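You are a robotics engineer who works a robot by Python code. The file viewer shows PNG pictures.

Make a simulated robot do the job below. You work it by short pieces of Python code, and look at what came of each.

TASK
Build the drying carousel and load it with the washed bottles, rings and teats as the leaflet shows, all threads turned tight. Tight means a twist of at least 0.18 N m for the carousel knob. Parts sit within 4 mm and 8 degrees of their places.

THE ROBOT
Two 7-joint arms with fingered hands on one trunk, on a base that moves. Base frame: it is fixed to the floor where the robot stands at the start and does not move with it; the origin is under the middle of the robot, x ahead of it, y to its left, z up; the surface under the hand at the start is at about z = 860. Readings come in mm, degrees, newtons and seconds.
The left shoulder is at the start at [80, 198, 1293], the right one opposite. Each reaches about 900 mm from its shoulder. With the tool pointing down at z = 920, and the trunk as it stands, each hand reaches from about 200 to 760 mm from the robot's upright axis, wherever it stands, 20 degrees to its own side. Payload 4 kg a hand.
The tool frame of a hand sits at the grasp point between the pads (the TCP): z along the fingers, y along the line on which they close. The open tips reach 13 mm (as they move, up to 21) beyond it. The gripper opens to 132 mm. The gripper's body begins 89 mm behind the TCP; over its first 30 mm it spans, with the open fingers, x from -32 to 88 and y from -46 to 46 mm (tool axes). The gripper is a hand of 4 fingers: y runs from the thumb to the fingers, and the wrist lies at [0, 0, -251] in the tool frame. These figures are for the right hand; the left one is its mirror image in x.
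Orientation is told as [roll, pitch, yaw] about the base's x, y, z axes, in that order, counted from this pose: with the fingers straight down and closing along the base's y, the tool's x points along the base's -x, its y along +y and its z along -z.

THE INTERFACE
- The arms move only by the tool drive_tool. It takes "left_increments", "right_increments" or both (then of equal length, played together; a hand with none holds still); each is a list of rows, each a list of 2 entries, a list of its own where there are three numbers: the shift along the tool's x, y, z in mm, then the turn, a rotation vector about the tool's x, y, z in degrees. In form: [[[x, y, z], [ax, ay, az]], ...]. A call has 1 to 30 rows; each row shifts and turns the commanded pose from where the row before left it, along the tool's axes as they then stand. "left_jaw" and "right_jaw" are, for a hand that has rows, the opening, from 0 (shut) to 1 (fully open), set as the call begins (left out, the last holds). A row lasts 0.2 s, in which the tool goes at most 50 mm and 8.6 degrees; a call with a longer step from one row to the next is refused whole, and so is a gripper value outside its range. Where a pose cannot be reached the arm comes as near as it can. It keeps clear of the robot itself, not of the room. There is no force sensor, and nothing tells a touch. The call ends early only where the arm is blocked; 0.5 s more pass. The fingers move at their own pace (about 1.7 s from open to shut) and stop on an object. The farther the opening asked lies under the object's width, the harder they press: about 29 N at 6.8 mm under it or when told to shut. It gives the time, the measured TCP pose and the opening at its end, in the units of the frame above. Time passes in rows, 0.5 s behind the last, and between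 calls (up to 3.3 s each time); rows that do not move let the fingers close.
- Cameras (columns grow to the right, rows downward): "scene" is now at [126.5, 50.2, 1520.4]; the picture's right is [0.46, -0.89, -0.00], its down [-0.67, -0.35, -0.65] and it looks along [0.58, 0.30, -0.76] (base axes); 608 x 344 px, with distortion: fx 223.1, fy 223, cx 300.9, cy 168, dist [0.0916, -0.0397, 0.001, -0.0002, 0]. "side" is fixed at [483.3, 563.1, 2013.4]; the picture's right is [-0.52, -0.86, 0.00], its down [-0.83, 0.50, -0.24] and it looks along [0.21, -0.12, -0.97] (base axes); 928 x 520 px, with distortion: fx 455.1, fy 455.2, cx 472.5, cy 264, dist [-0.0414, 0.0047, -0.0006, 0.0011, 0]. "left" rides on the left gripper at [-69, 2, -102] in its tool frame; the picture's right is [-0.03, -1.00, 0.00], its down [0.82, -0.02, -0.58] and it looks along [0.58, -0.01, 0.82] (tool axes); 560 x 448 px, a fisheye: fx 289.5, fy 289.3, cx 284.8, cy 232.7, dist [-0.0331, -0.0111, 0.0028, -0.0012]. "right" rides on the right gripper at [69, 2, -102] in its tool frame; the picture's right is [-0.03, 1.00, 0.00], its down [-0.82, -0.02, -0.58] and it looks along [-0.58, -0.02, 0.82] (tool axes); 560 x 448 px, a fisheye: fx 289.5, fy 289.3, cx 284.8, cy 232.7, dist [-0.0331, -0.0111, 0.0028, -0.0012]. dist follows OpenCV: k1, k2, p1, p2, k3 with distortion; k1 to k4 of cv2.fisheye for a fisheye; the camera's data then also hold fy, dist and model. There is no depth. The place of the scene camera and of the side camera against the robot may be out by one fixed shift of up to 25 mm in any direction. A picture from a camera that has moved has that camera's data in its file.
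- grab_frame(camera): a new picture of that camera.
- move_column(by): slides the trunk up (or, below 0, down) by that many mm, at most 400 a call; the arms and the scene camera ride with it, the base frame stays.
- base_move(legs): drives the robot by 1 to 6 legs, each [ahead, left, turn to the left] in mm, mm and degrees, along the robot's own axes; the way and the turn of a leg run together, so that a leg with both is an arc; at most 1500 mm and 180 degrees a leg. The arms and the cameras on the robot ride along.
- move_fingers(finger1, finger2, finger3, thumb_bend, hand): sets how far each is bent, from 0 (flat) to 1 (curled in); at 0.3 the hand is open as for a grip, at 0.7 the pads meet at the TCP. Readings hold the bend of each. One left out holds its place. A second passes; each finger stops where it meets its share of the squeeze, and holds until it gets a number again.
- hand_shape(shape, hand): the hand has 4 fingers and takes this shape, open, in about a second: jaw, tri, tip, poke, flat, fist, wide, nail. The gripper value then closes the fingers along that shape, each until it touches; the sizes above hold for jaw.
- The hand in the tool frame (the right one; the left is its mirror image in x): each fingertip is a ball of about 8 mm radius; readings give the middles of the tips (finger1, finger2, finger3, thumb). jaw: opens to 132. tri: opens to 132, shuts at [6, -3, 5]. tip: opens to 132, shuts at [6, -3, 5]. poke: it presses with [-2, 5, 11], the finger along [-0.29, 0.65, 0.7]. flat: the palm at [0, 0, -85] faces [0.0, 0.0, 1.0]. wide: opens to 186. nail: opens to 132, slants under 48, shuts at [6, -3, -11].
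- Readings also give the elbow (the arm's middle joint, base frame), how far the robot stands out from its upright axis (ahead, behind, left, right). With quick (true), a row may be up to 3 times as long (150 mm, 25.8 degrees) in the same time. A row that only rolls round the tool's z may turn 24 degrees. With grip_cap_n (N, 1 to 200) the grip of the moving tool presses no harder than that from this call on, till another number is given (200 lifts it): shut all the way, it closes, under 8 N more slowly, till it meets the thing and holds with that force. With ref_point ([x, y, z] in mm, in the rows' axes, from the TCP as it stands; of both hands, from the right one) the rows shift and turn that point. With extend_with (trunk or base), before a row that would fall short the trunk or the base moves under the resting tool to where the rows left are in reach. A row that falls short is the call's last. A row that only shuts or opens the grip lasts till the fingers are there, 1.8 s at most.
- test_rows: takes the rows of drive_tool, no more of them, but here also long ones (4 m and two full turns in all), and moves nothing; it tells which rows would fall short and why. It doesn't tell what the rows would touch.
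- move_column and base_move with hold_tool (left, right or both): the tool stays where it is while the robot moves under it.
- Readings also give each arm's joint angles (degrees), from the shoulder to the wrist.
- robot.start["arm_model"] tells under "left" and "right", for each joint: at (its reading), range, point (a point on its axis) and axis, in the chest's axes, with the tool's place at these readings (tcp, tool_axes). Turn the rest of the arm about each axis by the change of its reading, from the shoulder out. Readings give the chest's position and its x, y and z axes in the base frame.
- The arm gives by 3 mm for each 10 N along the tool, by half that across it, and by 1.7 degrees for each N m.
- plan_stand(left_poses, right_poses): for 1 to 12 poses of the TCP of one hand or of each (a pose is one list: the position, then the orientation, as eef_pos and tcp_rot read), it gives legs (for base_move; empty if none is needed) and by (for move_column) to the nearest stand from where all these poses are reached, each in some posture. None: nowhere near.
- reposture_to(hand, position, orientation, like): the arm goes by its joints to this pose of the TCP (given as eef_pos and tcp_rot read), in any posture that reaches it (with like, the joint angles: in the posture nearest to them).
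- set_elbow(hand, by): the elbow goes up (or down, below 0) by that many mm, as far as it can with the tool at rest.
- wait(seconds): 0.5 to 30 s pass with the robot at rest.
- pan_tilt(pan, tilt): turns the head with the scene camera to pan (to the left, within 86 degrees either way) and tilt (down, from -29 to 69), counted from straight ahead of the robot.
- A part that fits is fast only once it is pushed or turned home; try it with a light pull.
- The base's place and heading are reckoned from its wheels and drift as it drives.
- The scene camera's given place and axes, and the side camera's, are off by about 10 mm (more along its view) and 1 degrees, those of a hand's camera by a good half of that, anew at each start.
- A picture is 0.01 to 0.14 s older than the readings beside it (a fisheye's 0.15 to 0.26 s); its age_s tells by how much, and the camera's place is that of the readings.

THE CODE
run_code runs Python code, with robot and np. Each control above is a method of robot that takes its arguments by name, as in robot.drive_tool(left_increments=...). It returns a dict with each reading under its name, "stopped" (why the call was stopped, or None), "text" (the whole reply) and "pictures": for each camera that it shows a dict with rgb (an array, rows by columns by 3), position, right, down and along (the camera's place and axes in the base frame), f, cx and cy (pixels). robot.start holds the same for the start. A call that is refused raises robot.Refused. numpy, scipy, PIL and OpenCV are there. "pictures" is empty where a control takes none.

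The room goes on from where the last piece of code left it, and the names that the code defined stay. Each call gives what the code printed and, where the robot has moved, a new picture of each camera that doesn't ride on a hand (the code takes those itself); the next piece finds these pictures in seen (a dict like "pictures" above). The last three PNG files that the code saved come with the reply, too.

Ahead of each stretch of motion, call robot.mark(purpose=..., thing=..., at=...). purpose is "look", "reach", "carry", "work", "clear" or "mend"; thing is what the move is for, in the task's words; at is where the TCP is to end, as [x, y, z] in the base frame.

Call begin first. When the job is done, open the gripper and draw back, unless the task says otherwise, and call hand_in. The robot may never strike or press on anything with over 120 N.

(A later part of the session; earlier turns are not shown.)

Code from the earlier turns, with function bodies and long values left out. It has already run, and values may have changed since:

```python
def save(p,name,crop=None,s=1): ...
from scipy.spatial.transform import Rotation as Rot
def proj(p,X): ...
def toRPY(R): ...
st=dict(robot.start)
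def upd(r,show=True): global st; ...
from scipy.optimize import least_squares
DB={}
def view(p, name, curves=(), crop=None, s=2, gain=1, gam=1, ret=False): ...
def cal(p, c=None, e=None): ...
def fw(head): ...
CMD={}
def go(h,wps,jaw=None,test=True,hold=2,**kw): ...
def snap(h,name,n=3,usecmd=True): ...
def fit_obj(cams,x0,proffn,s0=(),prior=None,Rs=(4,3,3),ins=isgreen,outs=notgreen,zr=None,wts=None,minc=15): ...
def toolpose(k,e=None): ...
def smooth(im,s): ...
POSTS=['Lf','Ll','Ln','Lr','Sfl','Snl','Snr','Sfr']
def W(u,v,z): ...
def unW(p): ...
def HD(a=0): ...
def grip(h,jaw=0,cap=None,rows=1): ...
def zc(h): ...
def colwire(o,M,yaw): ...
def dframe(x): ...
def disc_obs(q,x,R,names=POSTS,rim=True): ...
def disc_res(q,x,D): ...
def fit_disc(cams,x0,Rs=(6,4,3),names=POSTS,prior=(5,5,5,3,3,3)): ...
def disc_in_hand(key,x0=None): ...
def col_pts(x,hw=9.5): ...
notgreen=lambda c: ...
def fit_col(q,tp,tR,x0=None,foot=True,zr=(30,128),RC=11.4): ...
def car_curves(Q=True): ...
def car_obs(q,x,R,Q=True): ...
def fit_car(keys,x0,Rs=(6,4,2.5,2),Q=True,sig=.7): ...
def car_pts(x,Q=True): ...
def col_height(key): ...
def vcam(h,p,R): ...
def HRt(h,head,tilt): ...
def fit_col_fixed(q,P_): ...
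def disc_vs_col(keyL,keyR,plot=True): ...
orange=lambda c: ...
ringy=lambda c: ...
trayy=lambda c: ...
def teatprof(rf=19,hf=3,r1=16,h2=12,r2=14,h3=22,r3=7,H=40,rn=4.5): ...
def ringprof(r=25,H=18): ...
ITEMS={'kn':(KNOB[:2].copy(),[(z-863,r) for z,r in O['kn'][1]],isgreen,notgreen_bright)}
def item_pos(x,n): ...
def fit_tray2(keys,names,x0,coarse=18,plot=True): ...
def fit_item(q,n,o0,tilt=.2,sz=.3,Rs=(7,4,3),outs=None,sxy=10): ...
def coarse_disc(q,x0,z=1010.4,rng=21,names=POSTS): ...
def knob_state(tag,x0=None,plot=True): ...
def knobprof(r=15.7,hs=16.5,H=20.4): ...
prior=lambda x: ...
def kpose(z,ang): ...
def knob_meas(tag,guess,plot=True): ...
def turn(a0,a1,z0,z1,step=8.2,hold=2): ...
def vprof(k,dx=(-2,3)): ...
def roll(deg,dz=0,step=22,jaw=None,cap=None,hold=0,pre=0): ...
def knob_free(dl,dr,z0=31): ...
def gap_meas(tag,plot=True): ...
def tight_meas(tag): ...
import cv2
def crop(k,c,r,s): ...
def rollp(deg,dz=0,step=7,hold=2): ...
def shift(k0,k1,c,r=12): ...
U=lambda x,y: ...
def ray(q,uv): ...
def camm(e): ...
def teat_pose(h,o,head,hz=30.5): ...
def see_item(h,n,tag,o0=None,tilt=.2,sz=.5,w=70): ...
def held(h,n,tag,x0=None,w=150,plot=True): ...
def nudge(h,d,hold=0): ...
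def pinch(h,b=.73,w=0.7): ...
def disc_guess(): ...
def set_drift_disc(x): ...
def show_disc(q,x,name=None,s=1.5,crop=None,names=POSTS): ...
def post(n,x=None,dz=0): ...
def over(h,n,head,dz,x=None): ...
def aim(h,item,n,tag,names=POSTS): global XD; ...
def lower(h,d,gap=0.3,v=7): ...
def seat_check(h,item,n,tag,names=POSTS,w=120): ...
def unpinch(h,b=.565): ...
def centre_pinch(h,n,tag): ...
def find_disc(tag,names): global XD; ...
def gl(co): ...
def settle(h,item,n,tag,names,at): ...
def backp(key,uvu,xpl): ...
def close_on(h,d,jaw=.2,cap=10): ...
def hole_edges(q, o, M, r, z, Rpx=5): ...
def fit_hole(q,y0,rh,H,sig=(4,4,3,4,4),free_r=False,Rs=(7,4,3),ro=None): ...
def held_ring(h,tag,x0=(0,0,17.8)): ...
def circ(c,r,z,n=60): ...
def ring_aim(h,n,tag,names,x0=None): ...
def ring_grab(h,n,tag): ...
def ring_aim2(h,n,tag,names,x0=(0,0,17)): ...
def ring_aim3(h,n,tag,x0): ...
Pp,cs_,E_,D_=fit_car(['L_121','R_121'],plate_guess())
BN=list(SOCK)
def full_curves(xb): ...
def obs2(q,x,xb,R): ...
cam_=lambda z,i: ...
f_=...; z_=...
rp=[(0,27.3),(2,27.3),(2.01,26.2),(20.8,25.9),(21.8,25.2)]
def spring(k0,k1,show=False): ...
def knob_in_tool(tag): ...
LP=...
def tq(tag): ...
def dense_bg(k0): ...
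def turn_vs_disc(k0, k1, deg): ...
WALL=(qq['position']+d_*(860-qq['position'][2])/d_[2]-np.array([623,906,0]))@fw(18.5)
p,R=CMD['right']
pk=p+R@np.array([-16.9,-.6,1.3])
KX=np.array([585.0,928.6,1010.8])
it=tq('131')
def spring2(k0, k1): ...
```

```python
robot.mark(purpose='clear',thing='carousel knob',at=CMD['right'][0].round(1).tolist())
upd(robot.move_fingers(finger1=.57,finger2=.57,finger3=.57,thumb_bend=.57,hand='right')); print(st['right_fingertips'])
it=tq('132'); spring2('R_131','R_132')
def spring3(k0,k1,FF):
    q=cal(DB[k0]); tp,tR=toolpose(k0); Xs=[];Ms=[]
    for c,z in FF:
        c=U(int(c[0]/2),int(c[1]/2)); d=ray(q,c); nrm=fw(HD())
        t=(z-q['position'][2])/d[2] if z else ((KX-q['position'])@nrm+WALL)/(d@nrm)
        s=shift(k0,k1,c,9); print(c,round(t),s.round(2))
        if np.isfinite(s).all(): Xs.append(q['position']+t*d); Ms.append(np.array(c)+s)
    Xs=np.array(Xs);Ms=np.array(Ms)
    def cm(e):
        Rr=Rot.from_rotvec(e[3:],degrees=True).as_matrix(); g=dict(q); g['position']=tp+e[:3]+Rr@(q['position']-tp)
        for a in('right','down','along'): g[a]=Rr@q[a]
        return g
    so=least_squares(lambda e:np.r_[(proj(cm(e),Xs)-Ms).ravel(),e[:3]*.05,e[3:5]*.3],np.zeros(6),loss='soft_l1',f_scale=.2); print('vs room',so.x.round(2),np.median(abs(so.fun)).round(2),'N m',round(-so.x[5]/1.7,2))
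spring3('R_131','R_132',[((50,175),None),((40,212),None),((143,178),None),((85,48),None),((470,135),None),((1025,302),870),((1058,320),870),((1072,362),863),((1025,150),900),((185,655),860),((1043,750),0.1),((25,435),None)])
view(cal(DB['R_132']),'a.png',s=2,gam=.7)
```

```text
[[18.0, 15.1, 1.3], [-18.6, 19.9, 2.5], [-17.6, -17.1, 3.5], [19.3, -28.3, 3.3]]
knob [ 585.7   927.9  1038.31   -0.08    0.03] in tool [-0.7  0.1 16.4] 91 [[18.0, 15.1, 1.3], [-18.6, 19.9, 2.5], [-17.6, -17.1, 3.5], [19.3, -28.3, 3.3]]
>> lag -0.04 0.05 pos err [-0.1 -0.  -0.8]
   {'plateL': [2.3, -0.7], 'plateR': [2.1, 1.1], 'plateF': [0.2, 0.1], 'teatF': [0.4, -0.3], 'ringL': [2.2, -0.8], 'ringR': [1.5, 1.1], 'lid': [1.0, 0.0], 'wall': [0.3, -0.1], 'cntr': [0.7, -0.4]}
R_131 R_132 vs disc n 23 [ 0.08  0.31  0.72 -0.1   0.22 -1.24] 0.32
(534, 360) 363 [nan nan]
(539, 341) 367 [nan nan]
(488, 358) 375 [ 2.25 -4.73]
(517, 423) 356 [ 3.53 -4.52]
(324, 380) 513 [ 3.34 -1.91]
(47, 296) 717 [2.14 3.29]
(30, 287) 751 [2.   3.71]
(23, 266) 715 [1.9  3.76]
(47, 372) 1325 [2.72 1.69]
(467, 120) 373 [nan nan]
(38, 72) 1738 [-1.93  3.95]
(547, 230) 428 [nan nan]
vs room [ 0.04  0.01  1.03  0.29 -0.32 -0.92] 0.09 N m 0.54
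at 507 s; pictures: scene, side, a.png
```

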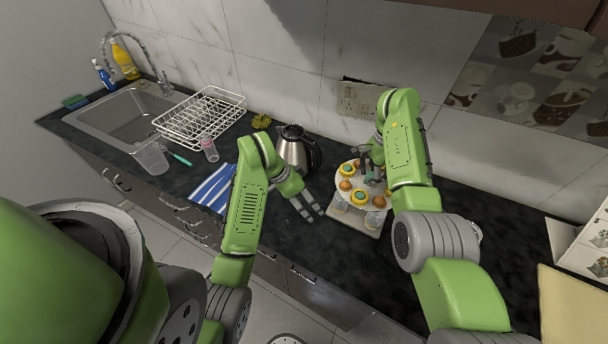

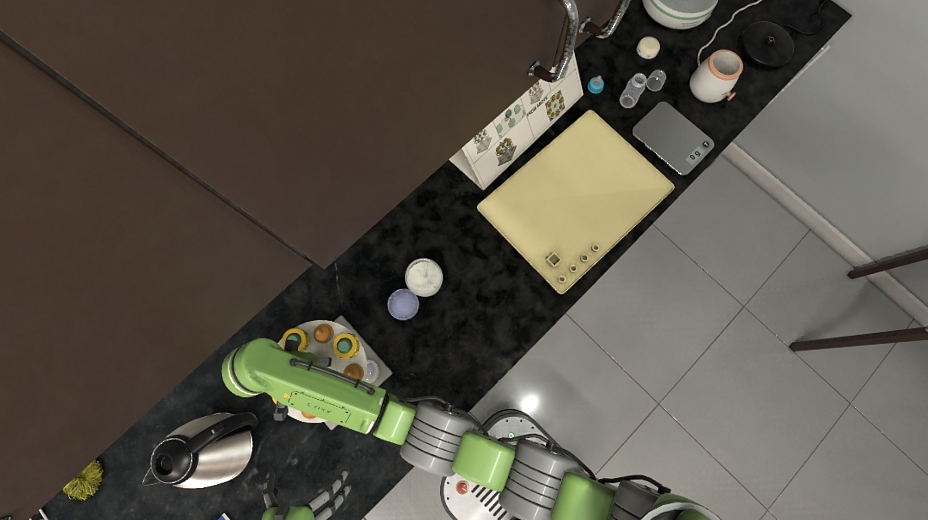

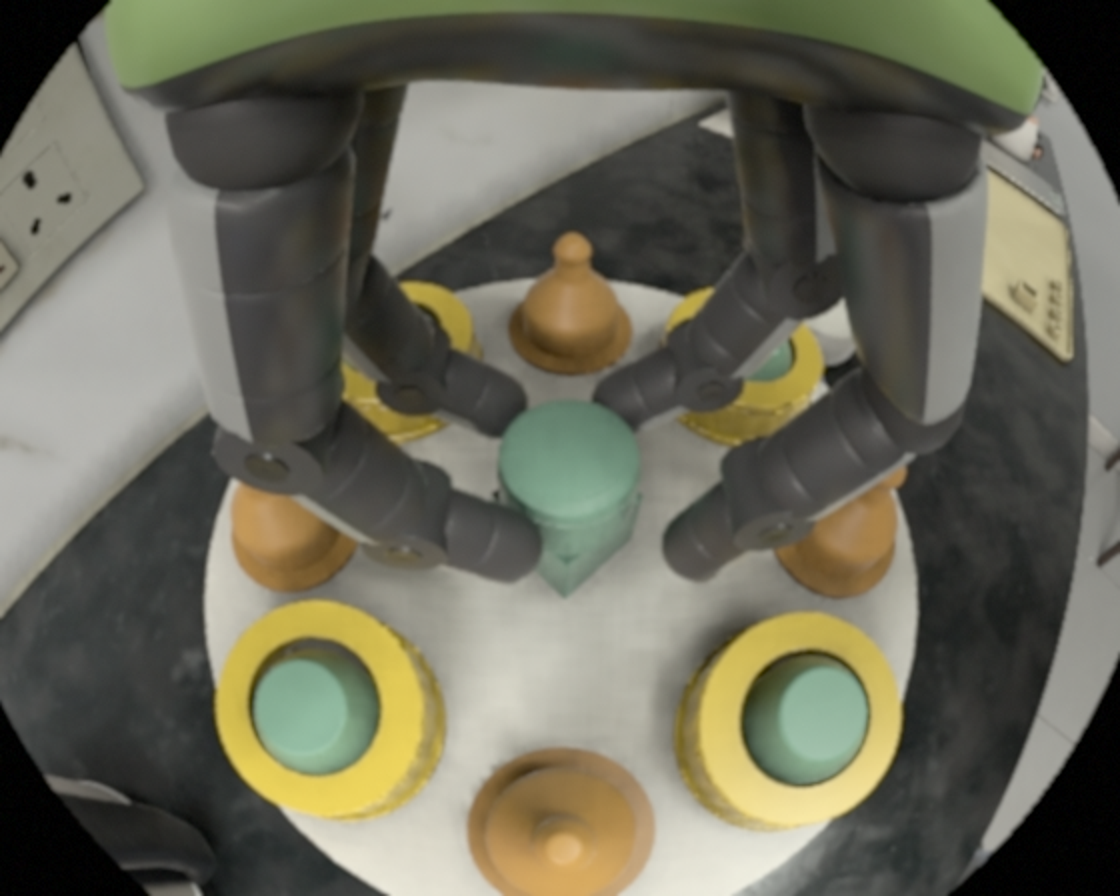

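```python
upd(robot.wait(seconds=.5)); print(st['right_fingertips'])
assert min(abs(t[1]) for t in st['right_fingertips'])>21
p,R=CMD['right']
robot.mark(purpose='clear',thing='drying carousel',at=W(700,510,1050).round(0).tolist())
go('right',[(p+[0,0,42],R)],v=25,hold=0)
go('right',[(W(750,570,1094),HRt('right',HD(15),12)),(W(695,505,1055),HRt('right',HD(48),28))],jaw=1,blend=.8,w=8.3,hold=3)
ql=snap('left','L_133',n=6); qr=snap('right','R_133',n=6)
save(np.hstack([view(ql,'',crop=(130,60,430,400),s=3,gam=.75,ret=True),view(qr,'',crop=(130,60,430,400),s=3,gam=.75,ret=True)]),'a.png')
keys=['L_133','R_133']; Pp=fit_car(keys,Pp+[-1,-1,-.7])[0]
z_=np.r_[Pp,z_[3:11],np.zeros(12),0]
for R_ in (3,2.5,2):
    DD=[obs2(cam_(z_,i),z_,z_[3:11].reshape(4,2),R_) for i in range(2)]
    z_=least_squares(f_,z_,max_nfev=20).x
print('plate',z_[:3].round(2),'band dz',z_[23].round(2),{n:z_[3+2*i:5+2*i].round(1).tolist() for i,n in enumerate(BN)},[[len(o[1]) for o in D] for D in DD])
cs_=[cam_(z_,i) for i in range(2)]; XDf=np.r_[z_[:2]+[-.5,-1.2],1010.5,0,0,z_[2]-4.2]
for itn in range(2):
    L_=[]
    for n in POSTS:
        it_='t1' if n[0]=='S' else 'r1'; o0=post(n,XDf)
        y,D=fit_obj(cs_,np.r_[o0,0,0],lambda:(ITEMS[it_][1] if n[0]=='S' else rp),(),lambda y:np.r_[(y[:3]-o0)/[4,4,2],y[3:5]/3],Rs=(4,3),ins=ITEMS[it_][2],outs=lambda c:~ITEMS[it_][2](c)); L_.append(y)
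    so=least_squares(lambda v:np.ravel([(y[:3]-post(n,np.r_[v[:3],0,0,v[3]])) for y,n in zip(L_,POSTS)]),XDf[[0,1,2,5]]); XDf=np.r_[so.x[:3],0,0,so.x[3]]
print('disc',XDf.round(2),'turn vs plate',round(XDf[5]-z_[2],1),'centre off',(XDf[:2]-z_[:2]).round(1))
for y,n in zip(L_,POSTS): print(n,(y[:3]-post(n,XDf)).round(1),y[3:5].round(1))
```

```text
[[18.1, 24.0, 4.8], [-18.1, 29.1, 4.6], [-17.6, -27.1, 5.3], [18.3, -30.2, 4.7]]
car [586.72 928.75  21.18] n [225, 218] med px 0.32 e [[-0.6, 0.3, -0.5], [0.6, -0.3, 0.2]]
plate [586.15 930.17  21.26] band dz 0.36 {'FL': [-1.6, -1.5], 'FR': [-0.6, -1.5], 'NL': [0.5, -0.8], 'NR': [-0.9, -2.8]} [[68, 30, 29, 3, 8, 30, 28, 29, 29], [48, 3, 14, 26, 26, 30, 28, 28, 26]]
disc [ 585.33  927.99 1009.26    0.      0.     17.36] turn vs plate -3.9 centre off [-0.8 -2.2]
Lf [-0.5 -1.1 -1. ] [1.4 3.8]
Ll [-0.4 -0.  -0.1] [0.1 3.5]
Ln [0.7 1.5 0.1] [0.7 0.5]
Lr [ 1.2 -1.1 -1.1] [-3.3  1.1]
Sfl [-0.6  0.6  0.7] [0.4 0.9]
Snl [-0.3  0.4  1. ] [0.2 0.2]
Snr [ 0.3 -0.4  0.4] [-0. -0.]
Sfr [-0.3 -0.   0. ] [0.8 0.8]
at 513 s; pictures: scene, side, a.png
```

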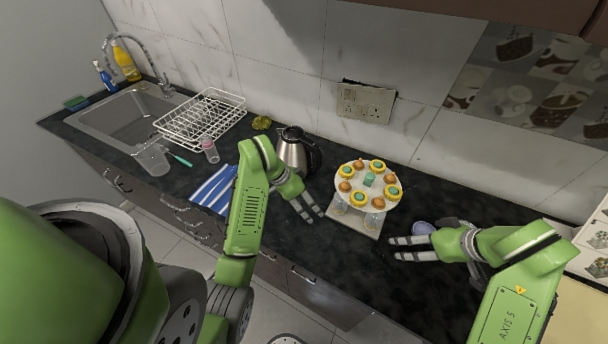

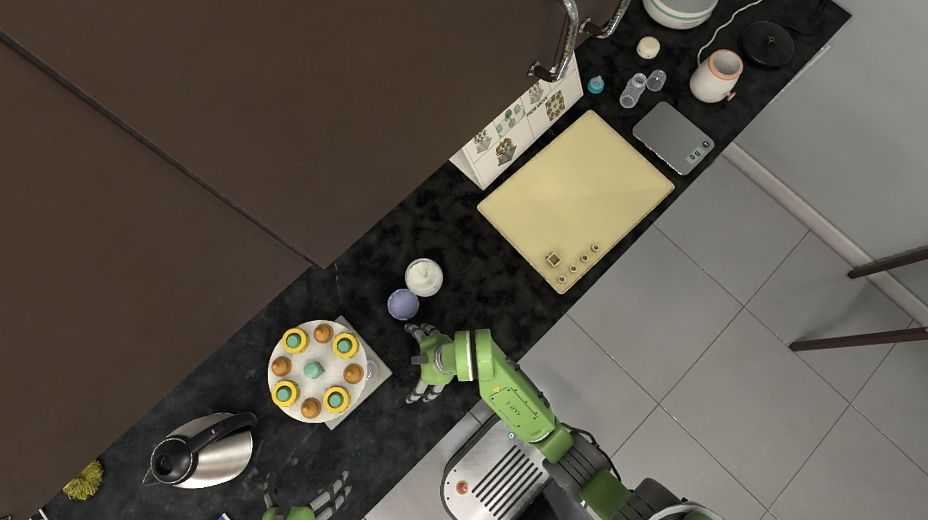

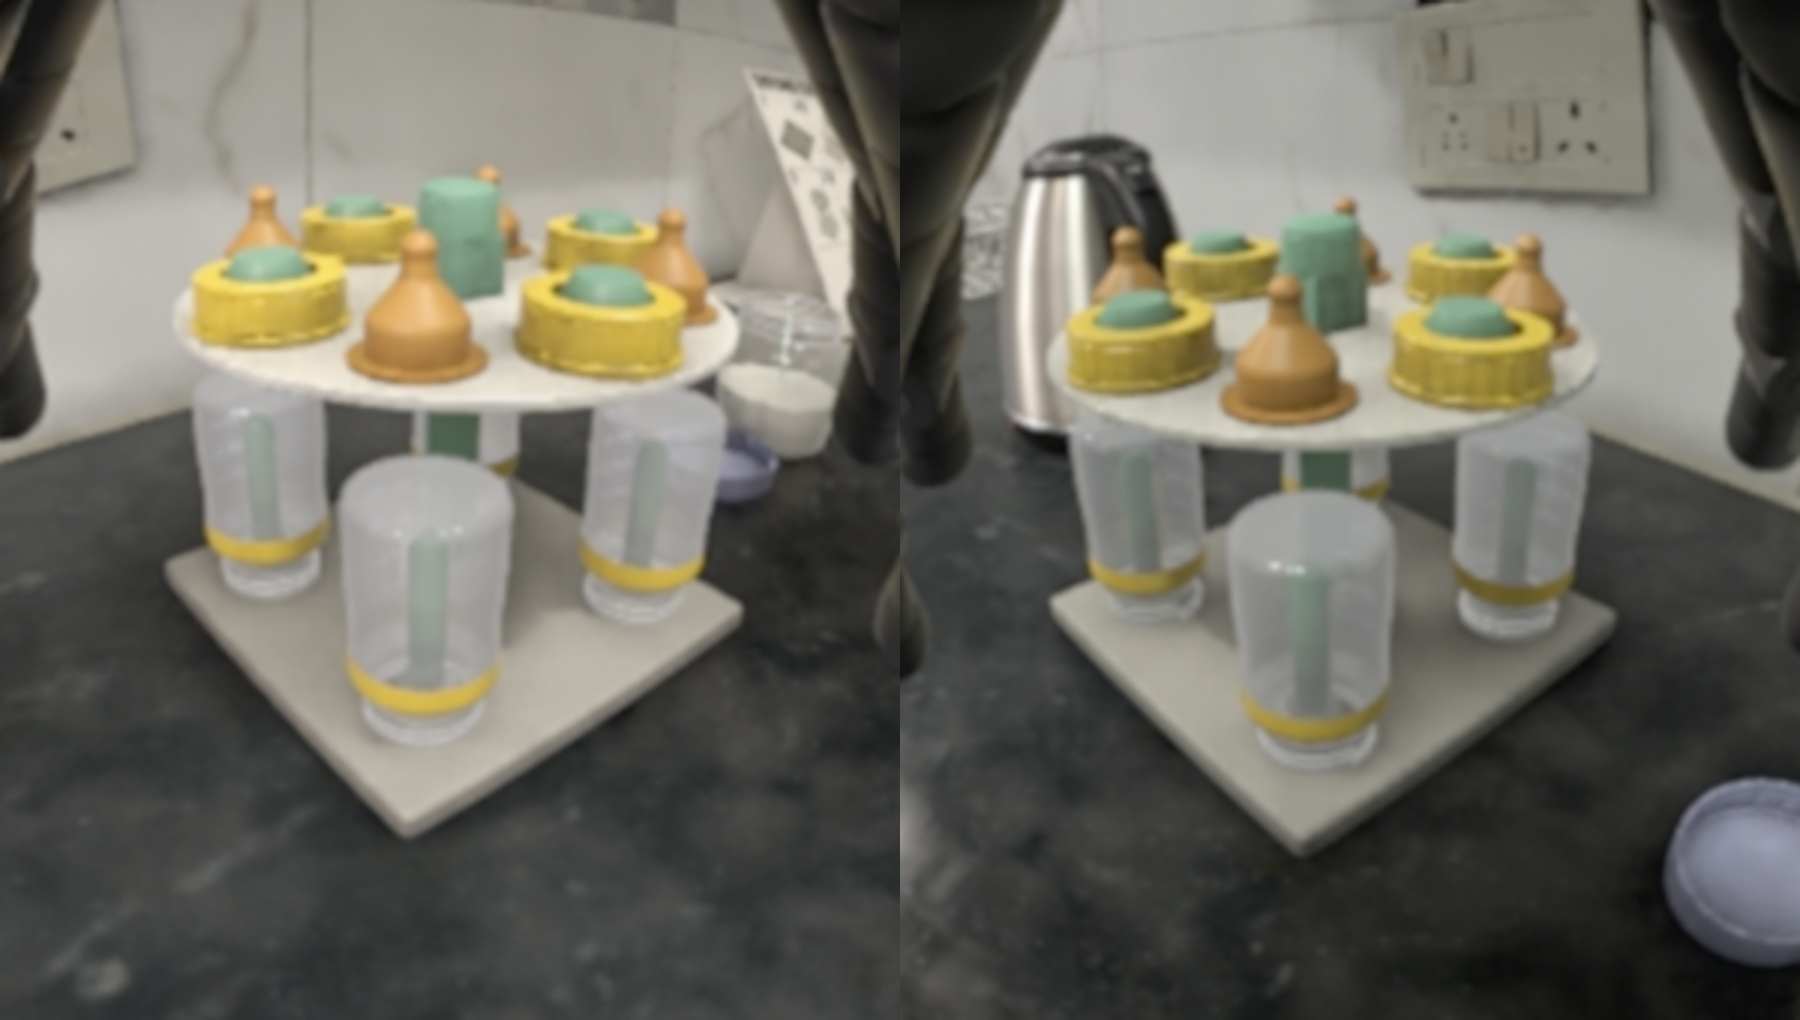

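```python
a=robot.start['pictures']['side']['rgb'].astype(float); b=robot.grab_frame(camera='side')['pictures']['side']['rgb'].astype(float)
save(np.vstack([a,b]),'a.png',s=1.3)
print(st['left_grip_width'],st['right_grip_width'],unW(st['left_eef_pos']).round(),unW(st['right_eef_pos']).round())
```

```text
131.0 132.1 [ 678.  829. 1050.] [ 695.  507. 1054.]
at 513 s; pictures: a.png
```

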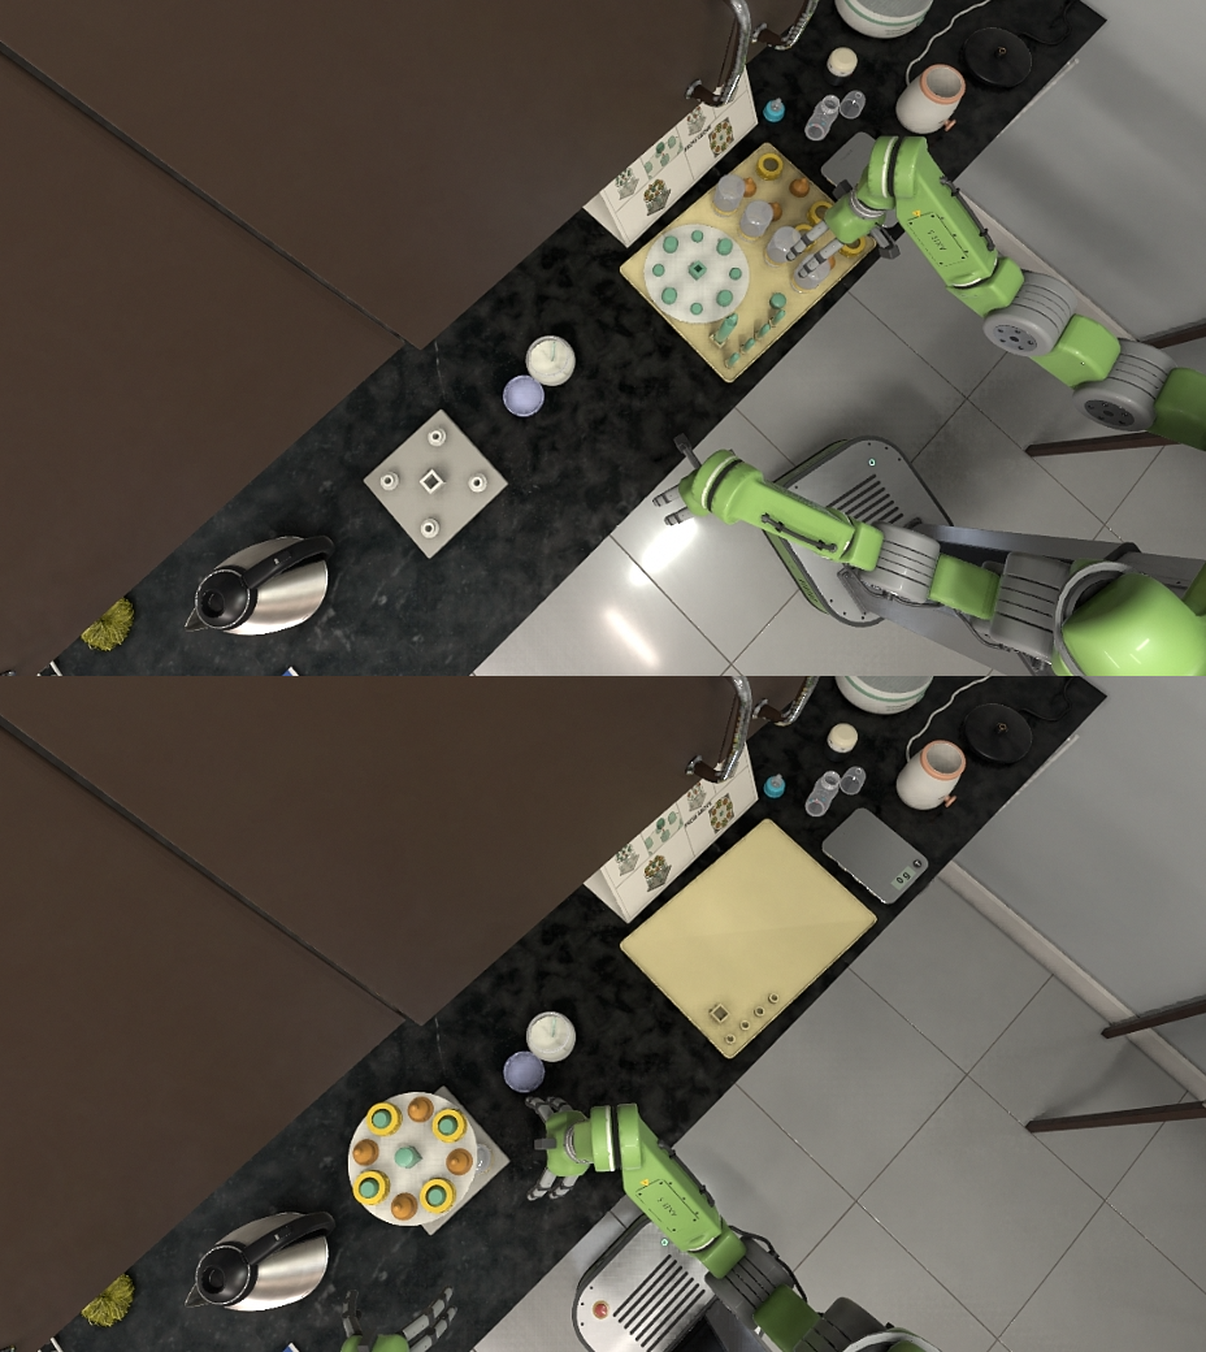

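Request:
hand_in()

```text
Handed in.
```

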